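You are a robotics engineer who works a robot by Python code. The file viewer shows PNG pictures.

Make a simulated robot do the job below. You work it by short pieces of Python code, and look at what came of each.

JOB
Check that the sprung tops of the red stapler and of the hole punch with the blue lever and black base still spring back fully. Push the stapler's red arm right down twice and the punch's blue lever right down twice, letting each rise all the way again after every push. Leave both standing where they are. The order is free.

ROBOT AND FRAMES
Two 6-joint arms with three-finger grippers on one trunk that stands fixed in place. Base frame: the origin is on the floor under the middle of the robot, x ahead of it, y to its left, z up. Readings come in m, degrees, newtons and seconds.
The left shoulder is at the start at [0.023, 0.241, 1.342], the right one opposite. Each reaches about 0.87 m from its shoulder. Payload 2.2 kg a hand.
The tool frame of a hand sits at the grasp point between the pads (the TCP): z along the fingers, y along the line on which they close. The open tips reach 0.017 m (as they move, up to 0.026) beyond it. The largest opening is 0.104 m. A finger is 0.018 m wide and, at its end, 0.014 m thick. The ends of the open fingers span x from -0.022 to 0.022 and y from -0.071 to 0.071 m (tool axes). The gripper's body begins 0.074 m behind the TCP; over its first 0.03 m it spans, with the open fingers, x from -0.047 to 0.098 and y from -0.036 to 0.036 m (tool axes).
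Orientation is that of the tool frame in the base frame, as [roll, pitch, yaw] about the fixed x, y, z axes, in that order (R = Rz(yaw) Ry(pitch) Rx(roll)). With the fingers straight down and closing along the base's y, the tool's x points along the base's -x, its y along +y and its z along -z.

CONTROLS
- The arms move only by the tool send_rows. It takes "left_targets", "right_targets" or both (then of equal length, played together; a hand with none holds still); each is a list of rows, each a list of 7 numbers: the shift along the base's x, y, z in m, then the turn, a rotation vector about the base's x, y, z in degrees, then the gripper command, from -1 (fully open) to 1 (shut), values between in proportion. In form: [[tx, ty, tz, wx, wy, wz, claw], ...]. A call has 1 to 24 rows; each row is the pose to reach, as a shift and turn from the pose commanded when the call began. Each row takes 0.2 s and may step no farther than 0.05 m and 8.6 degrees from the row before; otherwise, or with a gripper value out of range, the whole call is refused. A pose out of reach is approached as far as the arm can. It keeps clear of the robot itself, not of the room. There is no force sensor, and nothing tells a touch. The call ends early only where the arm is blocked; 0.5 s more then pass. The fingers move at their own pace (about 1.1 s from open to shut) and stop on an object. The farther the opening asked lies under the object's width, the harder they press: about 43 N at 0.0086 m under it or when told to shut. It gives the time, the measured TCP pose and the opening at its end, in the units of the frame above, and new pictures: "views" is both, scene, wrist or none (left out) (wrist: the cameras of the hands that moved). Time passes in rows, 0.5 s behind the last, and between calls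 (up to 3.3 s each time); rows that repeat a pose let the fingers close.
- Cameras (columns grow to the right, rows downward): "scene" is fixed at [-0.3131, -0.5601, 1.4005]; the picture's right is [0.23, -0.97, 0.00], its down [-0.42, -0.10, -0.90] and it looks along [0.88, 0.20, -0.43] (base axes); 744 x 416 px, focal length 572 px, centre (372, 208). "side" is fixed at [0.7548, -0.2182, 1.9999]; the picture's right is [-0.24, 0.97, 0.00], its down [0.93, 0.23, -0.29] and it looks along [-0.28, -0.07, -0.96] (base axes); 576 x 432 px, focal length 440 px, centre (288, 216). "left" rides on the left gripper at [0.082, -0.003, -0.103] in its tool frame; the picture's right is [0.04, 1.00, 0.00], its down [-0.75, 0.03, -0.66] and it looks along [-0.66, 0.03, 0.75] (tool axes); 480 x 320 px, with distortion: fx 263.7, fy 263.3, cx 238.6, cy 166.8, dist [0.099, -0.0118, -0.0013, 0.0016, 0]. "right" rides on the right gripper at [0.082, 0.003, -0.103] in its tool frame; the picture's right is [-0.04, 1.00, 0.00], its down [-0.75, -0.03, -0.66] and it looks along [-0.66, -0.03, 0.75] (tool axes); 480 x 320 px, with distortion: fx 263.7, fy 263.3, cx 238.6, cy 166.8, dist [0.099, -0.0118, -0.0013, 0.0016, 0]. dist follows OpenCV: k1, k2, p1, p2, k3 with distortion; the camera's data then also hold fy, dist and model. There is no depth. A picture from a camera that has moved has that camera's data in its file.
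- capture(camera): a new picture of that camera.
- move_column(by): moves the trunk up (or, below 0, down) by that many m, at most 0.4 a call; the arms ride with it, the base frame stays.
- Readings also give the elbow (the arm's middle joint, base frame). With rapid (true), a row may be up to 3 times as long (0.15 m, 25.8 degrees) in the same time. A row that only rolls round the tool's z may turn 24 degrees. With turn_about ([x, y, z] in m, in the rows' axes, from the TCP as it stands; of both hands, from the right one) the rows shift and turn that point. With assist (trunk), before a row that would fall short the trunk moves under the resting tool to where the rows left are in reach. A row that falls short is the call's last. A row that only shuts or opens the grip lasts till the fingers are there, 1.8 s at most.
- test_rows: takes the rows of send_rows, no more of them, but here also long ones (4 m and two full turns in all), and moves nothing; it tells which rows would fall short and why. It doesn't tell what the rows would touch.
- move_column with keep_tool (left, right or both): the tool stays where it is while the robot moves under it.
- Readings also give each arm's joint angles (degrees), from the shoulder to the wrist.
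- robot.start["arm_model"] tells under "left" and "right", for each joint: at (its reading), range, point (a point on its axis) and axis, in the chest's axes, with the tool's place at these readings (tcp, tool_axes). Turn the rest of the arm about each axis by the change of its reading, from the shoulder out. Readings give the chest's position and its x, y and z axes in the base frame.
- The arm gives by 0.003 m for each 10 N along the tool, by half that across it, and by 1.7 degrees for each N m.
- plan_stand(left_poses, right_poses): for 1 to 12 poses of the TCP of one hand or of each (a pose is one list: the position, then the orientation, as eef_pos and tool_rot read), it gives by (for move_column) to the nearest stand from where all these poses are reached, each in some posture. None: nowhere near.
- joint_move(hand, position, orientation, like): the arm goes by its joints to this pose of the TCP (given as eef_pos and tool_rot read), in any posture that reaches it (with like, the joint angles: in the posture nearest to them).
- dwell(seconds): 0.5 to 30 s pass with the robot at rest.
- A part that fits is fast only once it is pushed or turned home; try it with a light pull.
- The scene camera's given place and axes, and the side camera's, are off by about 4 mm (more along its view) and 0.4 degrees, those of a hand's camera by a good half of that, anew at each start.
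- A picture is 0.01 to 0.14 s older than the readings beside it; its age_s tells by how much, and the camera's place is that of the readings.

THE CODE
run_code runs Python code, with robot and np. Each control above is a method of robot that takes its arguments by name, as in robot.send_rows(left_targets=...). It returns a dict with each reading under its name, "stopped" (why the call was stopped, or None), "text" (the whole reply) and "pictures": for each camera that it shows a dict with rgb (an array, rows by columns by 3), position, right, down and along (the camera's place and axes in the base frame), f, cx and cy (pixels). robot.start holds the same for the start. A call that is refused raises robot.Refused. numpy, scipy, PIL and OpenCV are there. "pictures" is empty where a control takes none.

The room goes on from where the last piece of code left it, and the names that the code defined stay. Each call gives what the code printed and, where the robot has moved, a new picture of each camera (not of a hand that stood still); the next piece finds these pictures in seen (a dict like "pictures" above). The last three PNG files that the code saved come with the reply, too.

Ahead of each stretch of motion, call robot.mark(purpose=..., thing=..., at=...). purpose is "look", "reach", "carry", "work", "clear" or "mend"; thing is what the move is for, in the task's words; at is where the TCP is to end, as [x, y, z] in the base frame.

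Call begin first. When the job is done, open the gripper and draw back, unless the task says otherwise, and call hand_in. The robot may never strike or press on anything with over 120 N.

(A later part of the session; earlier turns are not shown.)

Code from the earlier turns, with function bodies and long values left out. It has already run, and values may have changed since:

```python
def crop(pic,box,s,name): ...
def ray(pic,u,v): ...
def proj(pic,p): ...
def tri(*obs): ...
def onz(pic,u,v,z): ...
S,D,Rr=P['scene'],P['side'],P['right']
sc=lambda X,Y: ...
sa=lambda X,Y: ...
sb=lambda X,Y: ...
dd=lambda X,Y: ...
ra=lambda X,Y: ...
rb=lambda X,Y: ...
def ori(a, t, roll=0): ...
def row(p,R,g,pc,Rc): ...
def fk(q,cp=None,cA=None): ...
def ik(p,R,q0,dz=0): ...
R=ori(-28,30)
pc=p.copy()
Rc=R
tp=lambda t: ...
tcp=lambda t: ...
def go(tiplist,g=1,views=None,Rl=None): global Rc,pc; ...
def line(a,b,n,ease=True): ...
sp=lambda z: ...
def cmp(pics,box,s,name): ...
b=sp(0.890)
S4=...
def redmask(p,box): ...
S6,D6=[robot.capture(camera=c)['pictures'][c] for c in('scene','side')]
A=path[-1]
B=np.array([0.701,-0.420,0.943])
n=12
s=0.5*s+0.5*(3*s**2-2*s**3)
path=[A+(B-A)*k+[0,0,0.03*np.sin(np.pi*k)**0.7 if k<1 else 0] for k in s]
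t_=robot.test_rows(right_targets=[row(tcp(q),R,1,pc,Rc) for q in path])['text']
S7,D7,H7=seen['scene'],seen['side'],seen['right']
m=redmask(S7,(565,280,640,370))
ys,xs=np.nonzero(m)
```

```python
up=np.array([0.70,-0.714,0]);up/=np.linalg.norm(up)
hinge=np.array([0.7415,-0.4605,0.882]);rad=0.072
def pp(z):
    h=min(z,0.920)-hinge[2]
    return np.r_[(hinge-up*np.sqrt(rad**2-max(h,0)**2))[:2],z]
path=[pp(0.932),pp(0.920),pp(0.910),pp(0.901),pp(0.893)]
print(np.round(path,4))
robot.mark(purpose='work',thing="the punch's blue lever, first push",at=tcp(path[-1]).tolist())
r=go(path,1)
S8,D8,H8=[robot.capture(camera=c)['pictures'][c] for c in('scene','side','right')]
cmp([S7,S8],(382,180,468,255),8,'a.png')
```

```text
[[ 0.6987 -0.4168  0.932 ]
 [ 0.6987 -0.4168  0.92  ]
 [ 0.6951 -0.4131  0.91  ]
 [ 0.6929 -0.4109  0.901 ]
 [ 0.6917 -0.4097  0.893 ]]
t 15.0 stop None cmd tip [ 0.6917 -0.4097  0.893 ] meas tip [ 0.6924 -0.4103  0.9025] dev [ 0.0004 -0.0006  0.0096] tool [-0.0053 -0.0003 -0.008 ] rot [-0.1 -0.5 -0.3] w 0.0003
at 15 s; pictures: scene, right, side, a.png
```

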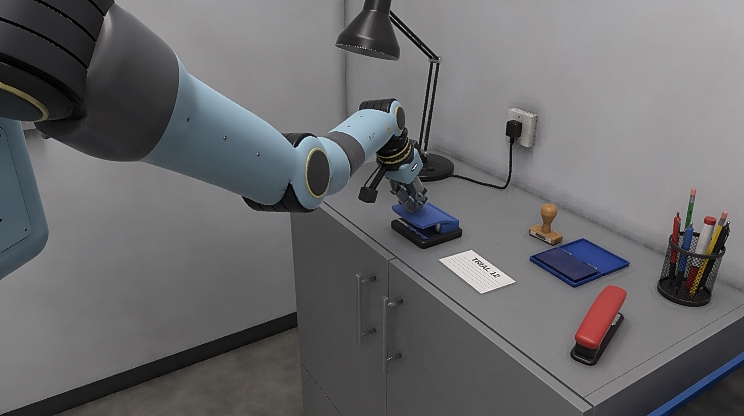

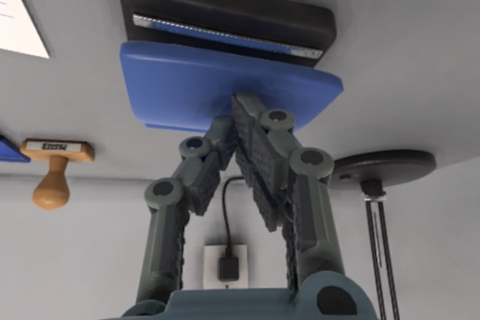

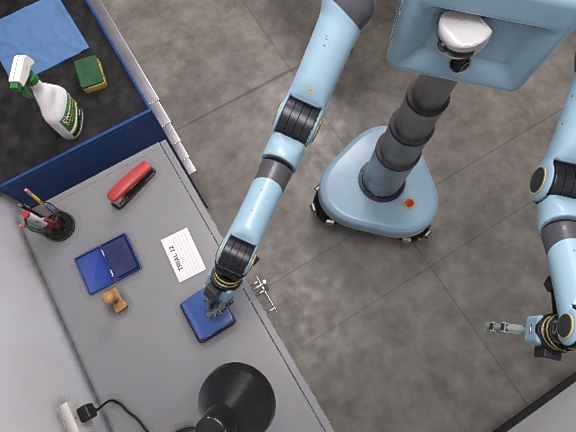

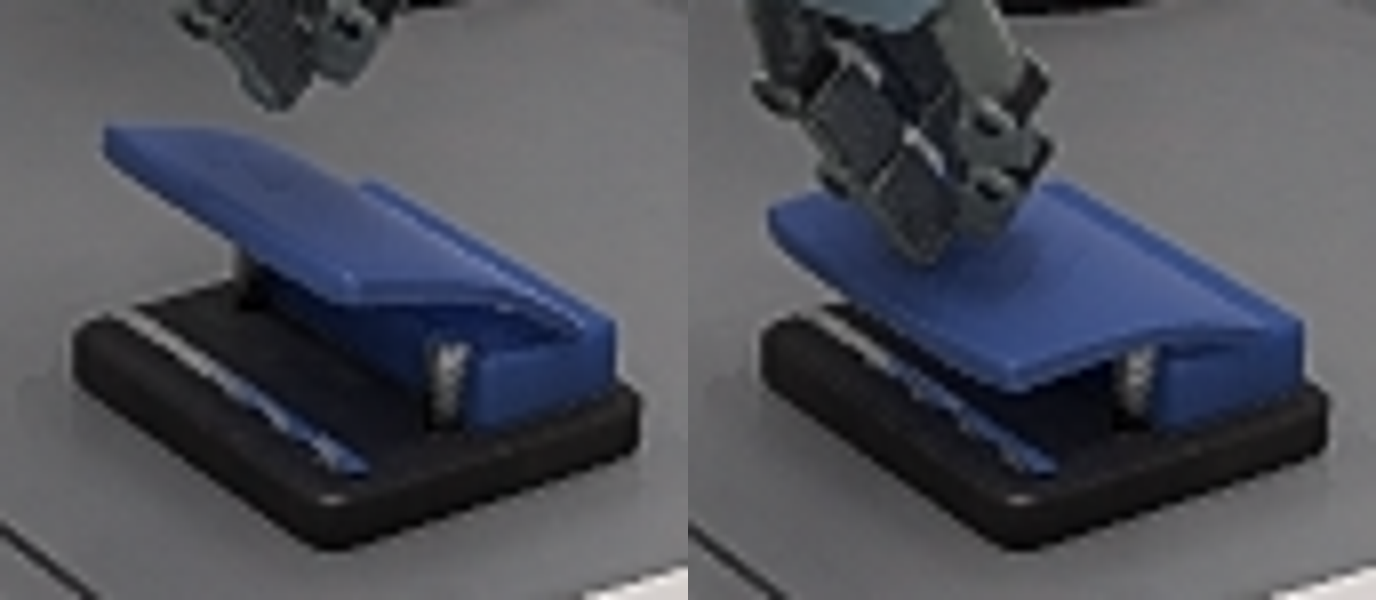

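```python
b2=pp(0.893)
path=[b2+[0,0,-0.003],b2+[0,0,-0.006]]
robot.mark(purpose='work',thing="the punch's blue lever, first push",at=tcp(path[-1]).tolist())
r=go(path,1)
S9,D9,H9=[robot.capture(camera=c)['pictures'][c] for c in('scene','side','right')]
cmp([S8,S9],(382,180,468,255),8,'a.png')
cmp([H8,H9],(110,0,350,140),3,'b.png')
```

```text
t 15.6 stop None cmd tip [ 0.6917 -0.4097  0.887 ] meas tip [ 0.6924 -0.4103  0.9022] dev [ 0.0004 -0.0006  0.0153] tool [-0.0082 -0.0003 -0.0129] rot [-0.1 -0.5  0. ] w 0.0003
at 16 s; pictures: scene, side, a.png, b.png
```

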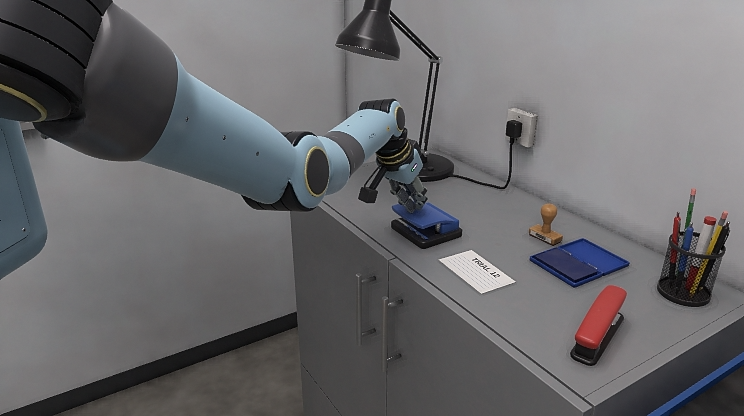

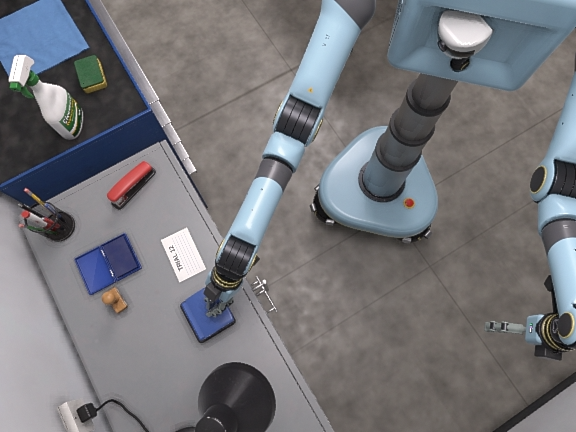

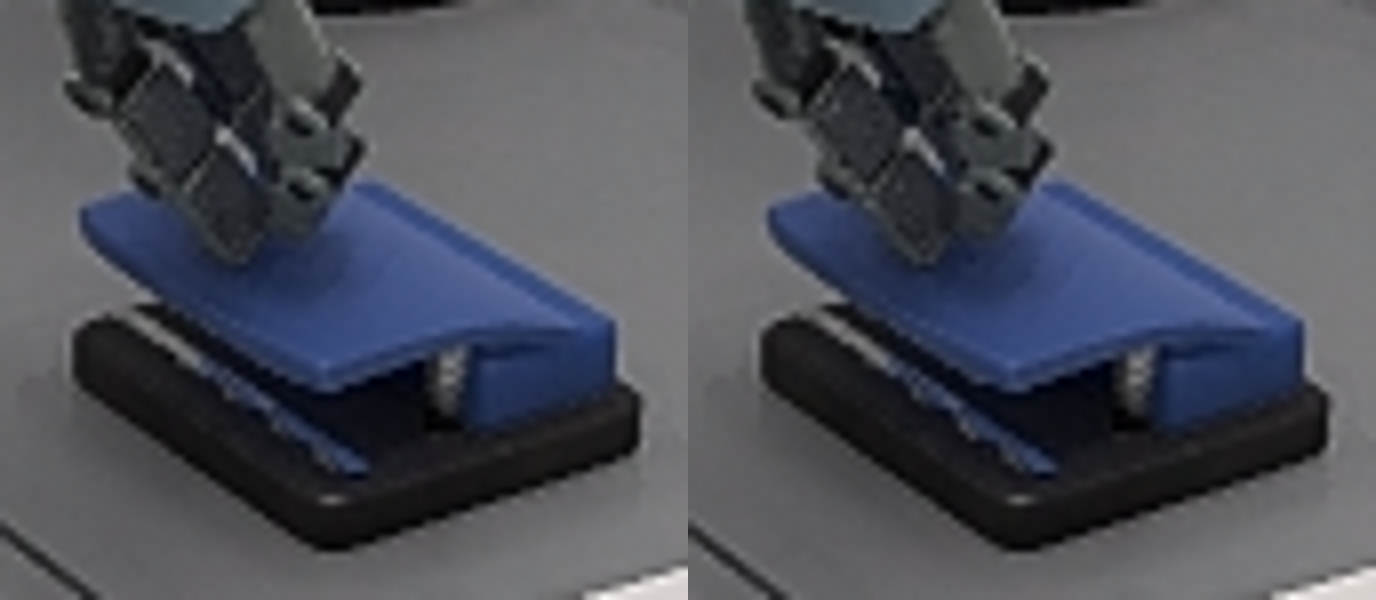

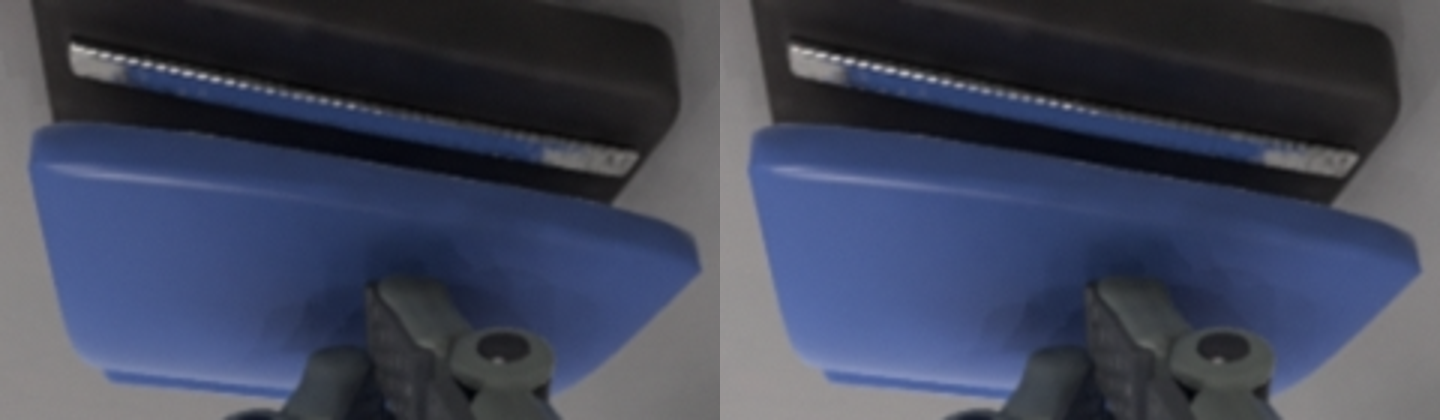

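```python
path=[pp(0.898),pp(0.910),pp(0.923),pp(0.936)]
robot.mark(purpose='work',thing="the punch's blue lever, let it rise",at=tcp(path[-1]).tolist())
r=go(path,1)
S10=robot.capture(camera='scene')['pictures']['scene']
cmp([S7,S10],(382,180,468,255),8,'a.png')
def blue(p,box=(385,190,468,250)):
    a=p['rgb'][box[1]:box[3],box[0]:box[2]].astype(float)
    m=(a[...,2]>1.5*a[...,0])&(a[...,2]>60);ys,xs=np.nonzero(m);return m.sum(),ys.min()+box[1],xs.min()+box[0],ys.mean().round(2),xs.mean().round(2)
for p_ in (S,S7,S9,S10):print(blue(p_))
```

```text
t 16.9 stop None cmd tip [ 0.6987 -0.4168  0.936 ] meas tip [ 0.6987 -0.418   0.9375] dev [-0.     -0.0013  0.0015] tool [-0.0012 -0.0011 -0.001 ] rot [0.2 0.  0.1] w 0.0003
(np.int64(867), np.int64(196), np.int64(395), np.float64(22.58), np.float64(43.83))
(np.int64(857), np.int64(196), np.int64(395), np.float64(22.83), np.float64(44.22))
(np.int64(1043), np.int64(203), np.int64(392), np.float64(27.65), np.float64(42.87))
(np.int64(855), np.int64(196), np.int64(395), np.float64(22.78), np.float64(44.22))
at 17 s; pictures: scene, right, side, a.png
```

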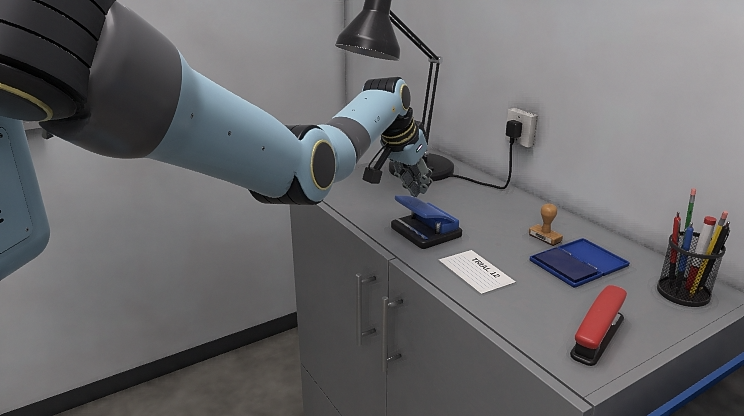

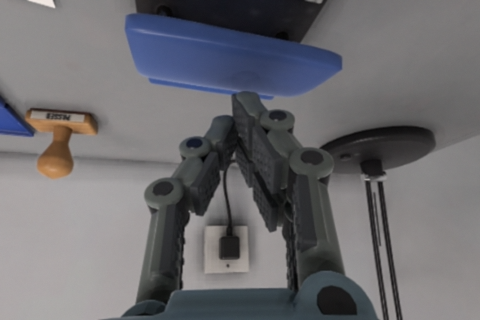

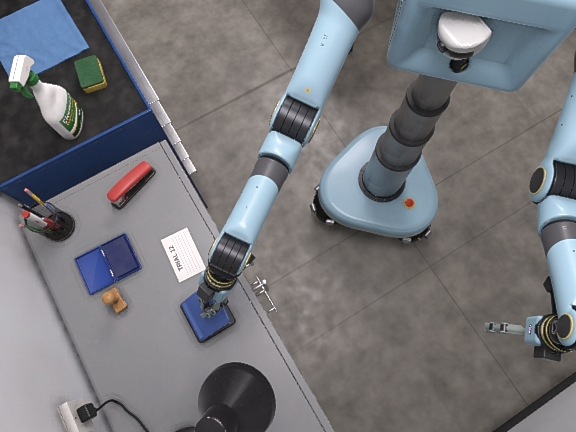

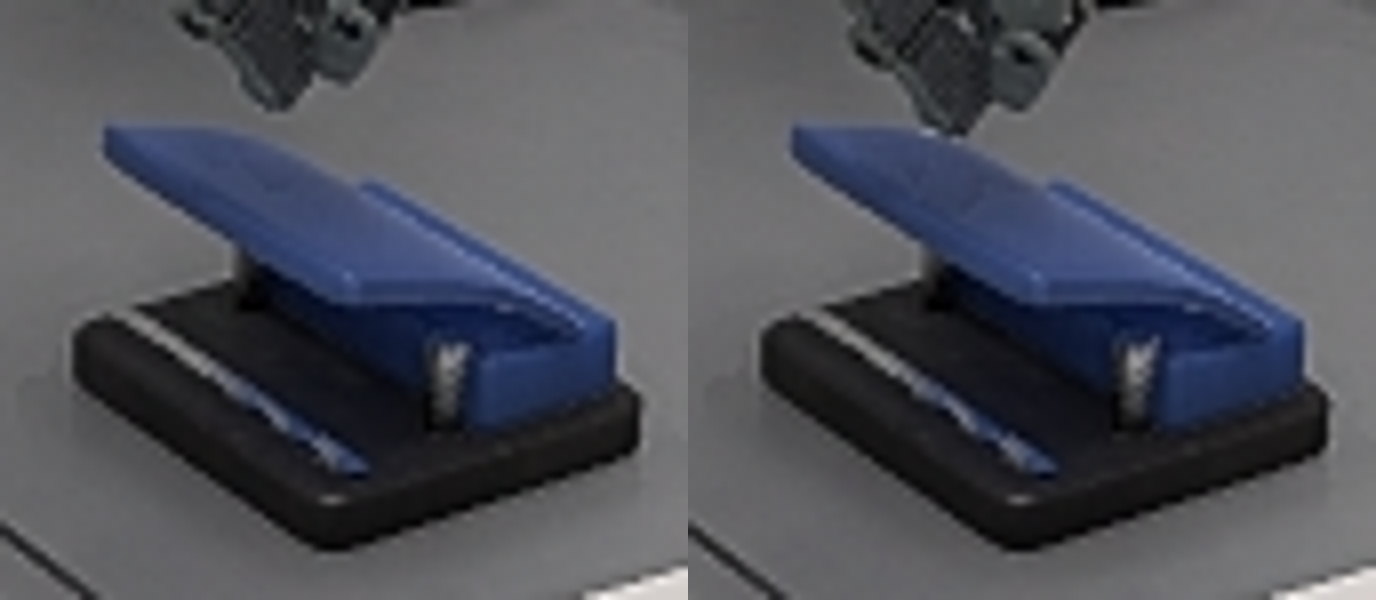

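```python
path=[pp(0.926),pp(0.915),pp(0.905),pp(0.897),b2+[0,0,-0.002]]
robot.mark(purpose='work',thing="the punch's blue lever, second push",at=tcp(path[-1]).tolist())
r=go(path,1)
S11=robot.capture(camera='scene')['pictures']['scene']
cmp([S9,S11],(382,180,468,255),8,'a.png')
for p_ in (S9,S11):print(blue(p_))
```

```text
t 18.2 stop None cmd tip [ 0.6917 -0.4097  0.891 ] meas tip [ 0.693  -0.4122  0.9012] dev [ 0.0011 -0.0024  0.0103] tool [-0.0069 -0.0016 -0.0079] rot [-0.2 -0.5 -0.1] w 0.0003
(np.int64(1043), np.int64(203), np.int64(392), np.float64(27.65), np.float64(42.87))
(np.int64(1041), np.int64(203), np.int64(392), np.float64(27.65), np.float64(42.88))
at 18 s; pictures: scene, right, side, a.png
```

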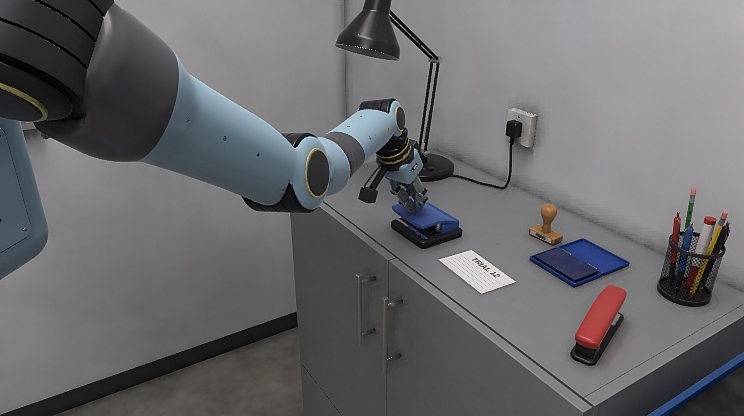

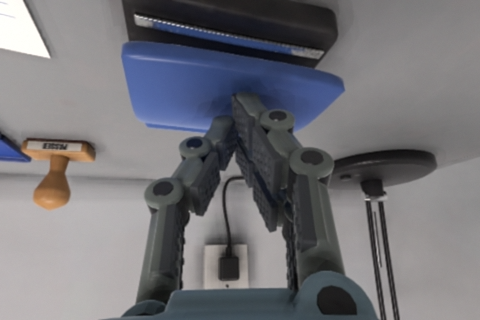

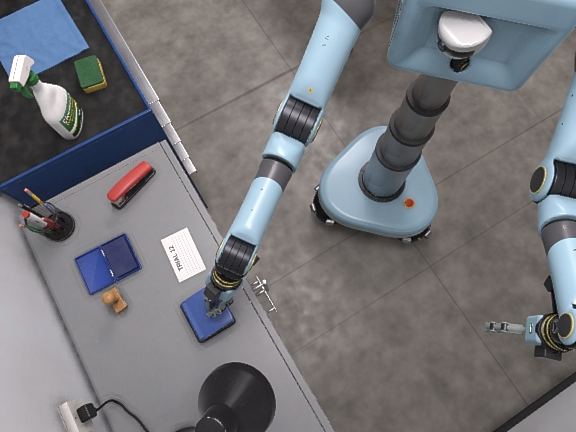

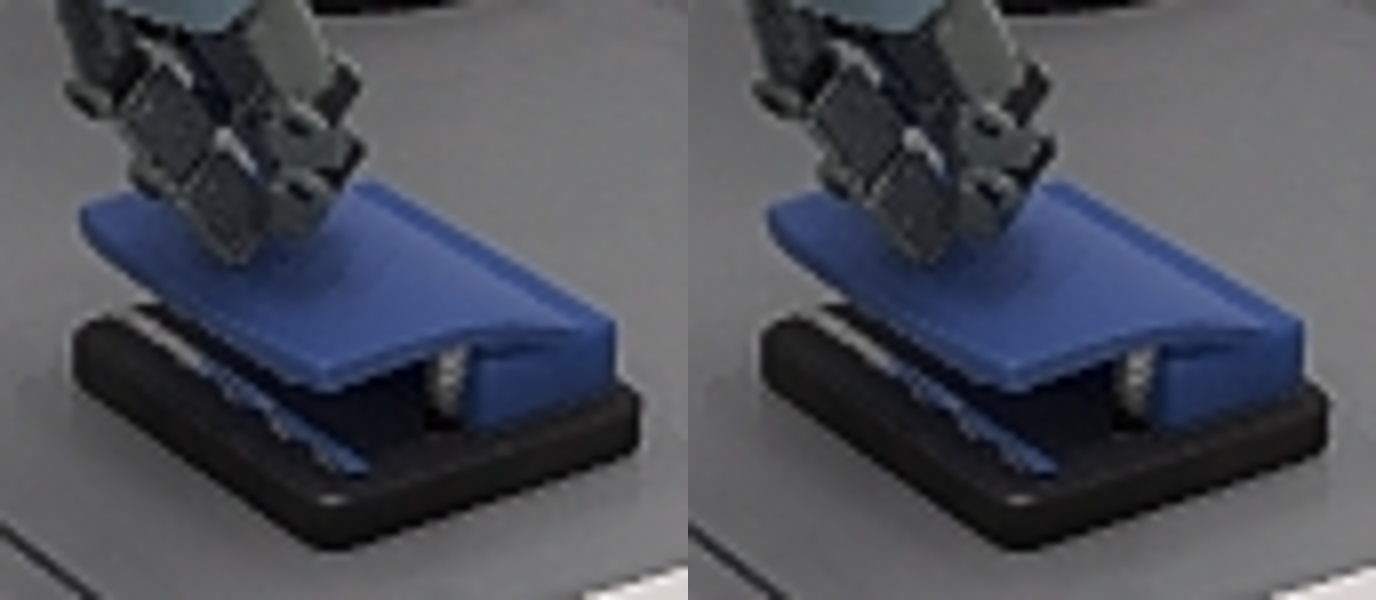

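```python
e0=pp(0.94)
path=[pp(0.900),pp(0.912),pp(0.926),pp(0.945)]+[np.array(q) for q in [[0.693,-0.415,0.970],[0.680,-0.412,0.995],[0.660,-0.408,1.015],[0.638,-0.404,1.030],[0.620,-0.401,1.038],[0.610,-0.400,1.040]]]
g=[1,1,1,1,-1,-1,-1,-1,-1,-1]
t_=robot.test_rows(right_targets=[row(tcp(q),R,k,pc,Rc) for q,k in zip(path,g)])['text'];print(t_)
if 'every row' in t_:
    robot.mark(purpose='clear',thing="the punch's blue lever, let it rise",at=tcp(path[-1]).tolist())
    r=go(path,g)
    S12,D12=[robot.capture(camera=c)['pictures'][c] for c in('scene','side')]
    cmp([S,S12],(380,170,730,375),2,'a.png')
    print(blue(S),blue(S12))
    for p_ in (S,S12):
        m=redmask(p_,(565,280,640,370));ys,xs=np.nonzero(m);print(m.sum(),ys.min()+280,xs.max()+565,ys.mean().round(2),xs.mean().round(2))
```

```text
every row is in reach
t 20.7 stop None cmd tip [ 0.61 -0.4   1.04] meas tip [ 0.6115 -0.3984  1.0406] dev [0.0014 0.0015 0.0006] tool [-0.0007  0.002  -0.0003] rot [ 0.2 -0.2  0.3] w 0.104
(np.int64(867), np.int64(196), np.int64(395), np.float64(22.58), np.float64(43.83)) (np.int64(854), np.int64(196), np.int64(395), np.float64(22.49), np.float64(43.84))
1671 285 626 36.49 34.9
1673 285 626 36.5 34.94
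at 21 s; pictures: scene, right, side, a.png
```

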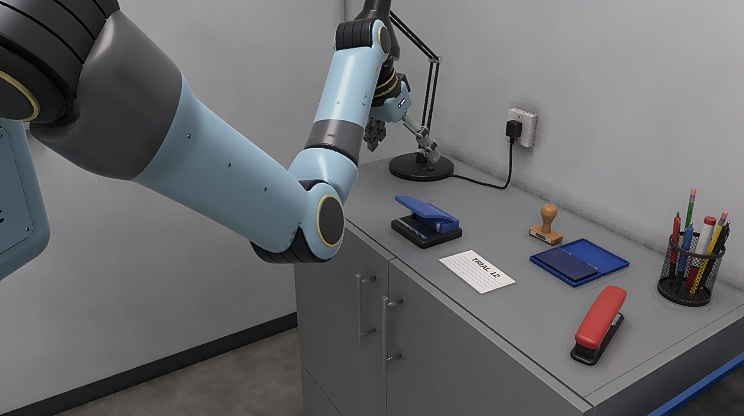

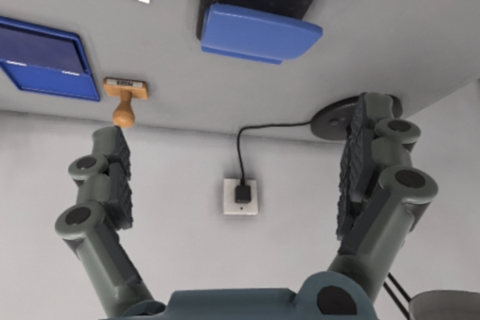

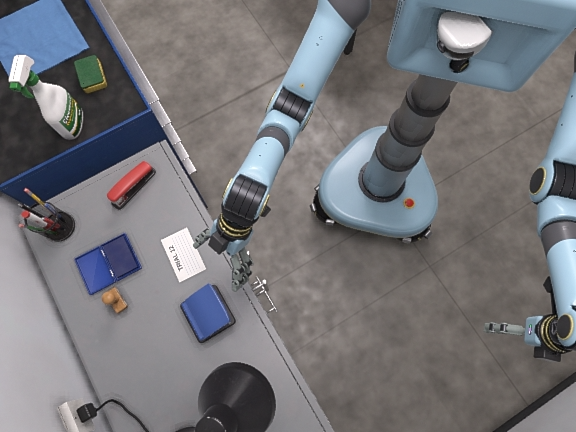

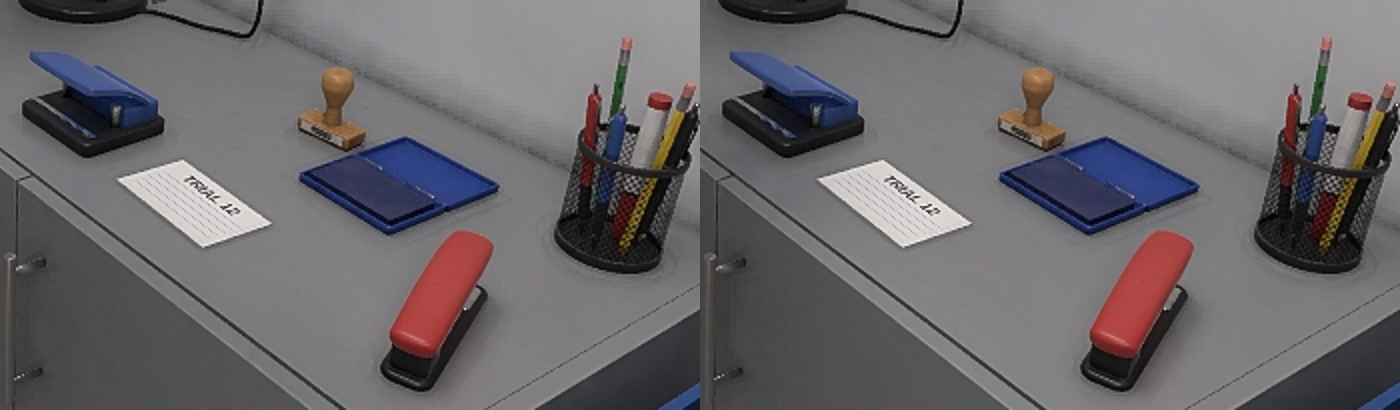

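Request:
hand_in()

```text
Handed in.
```

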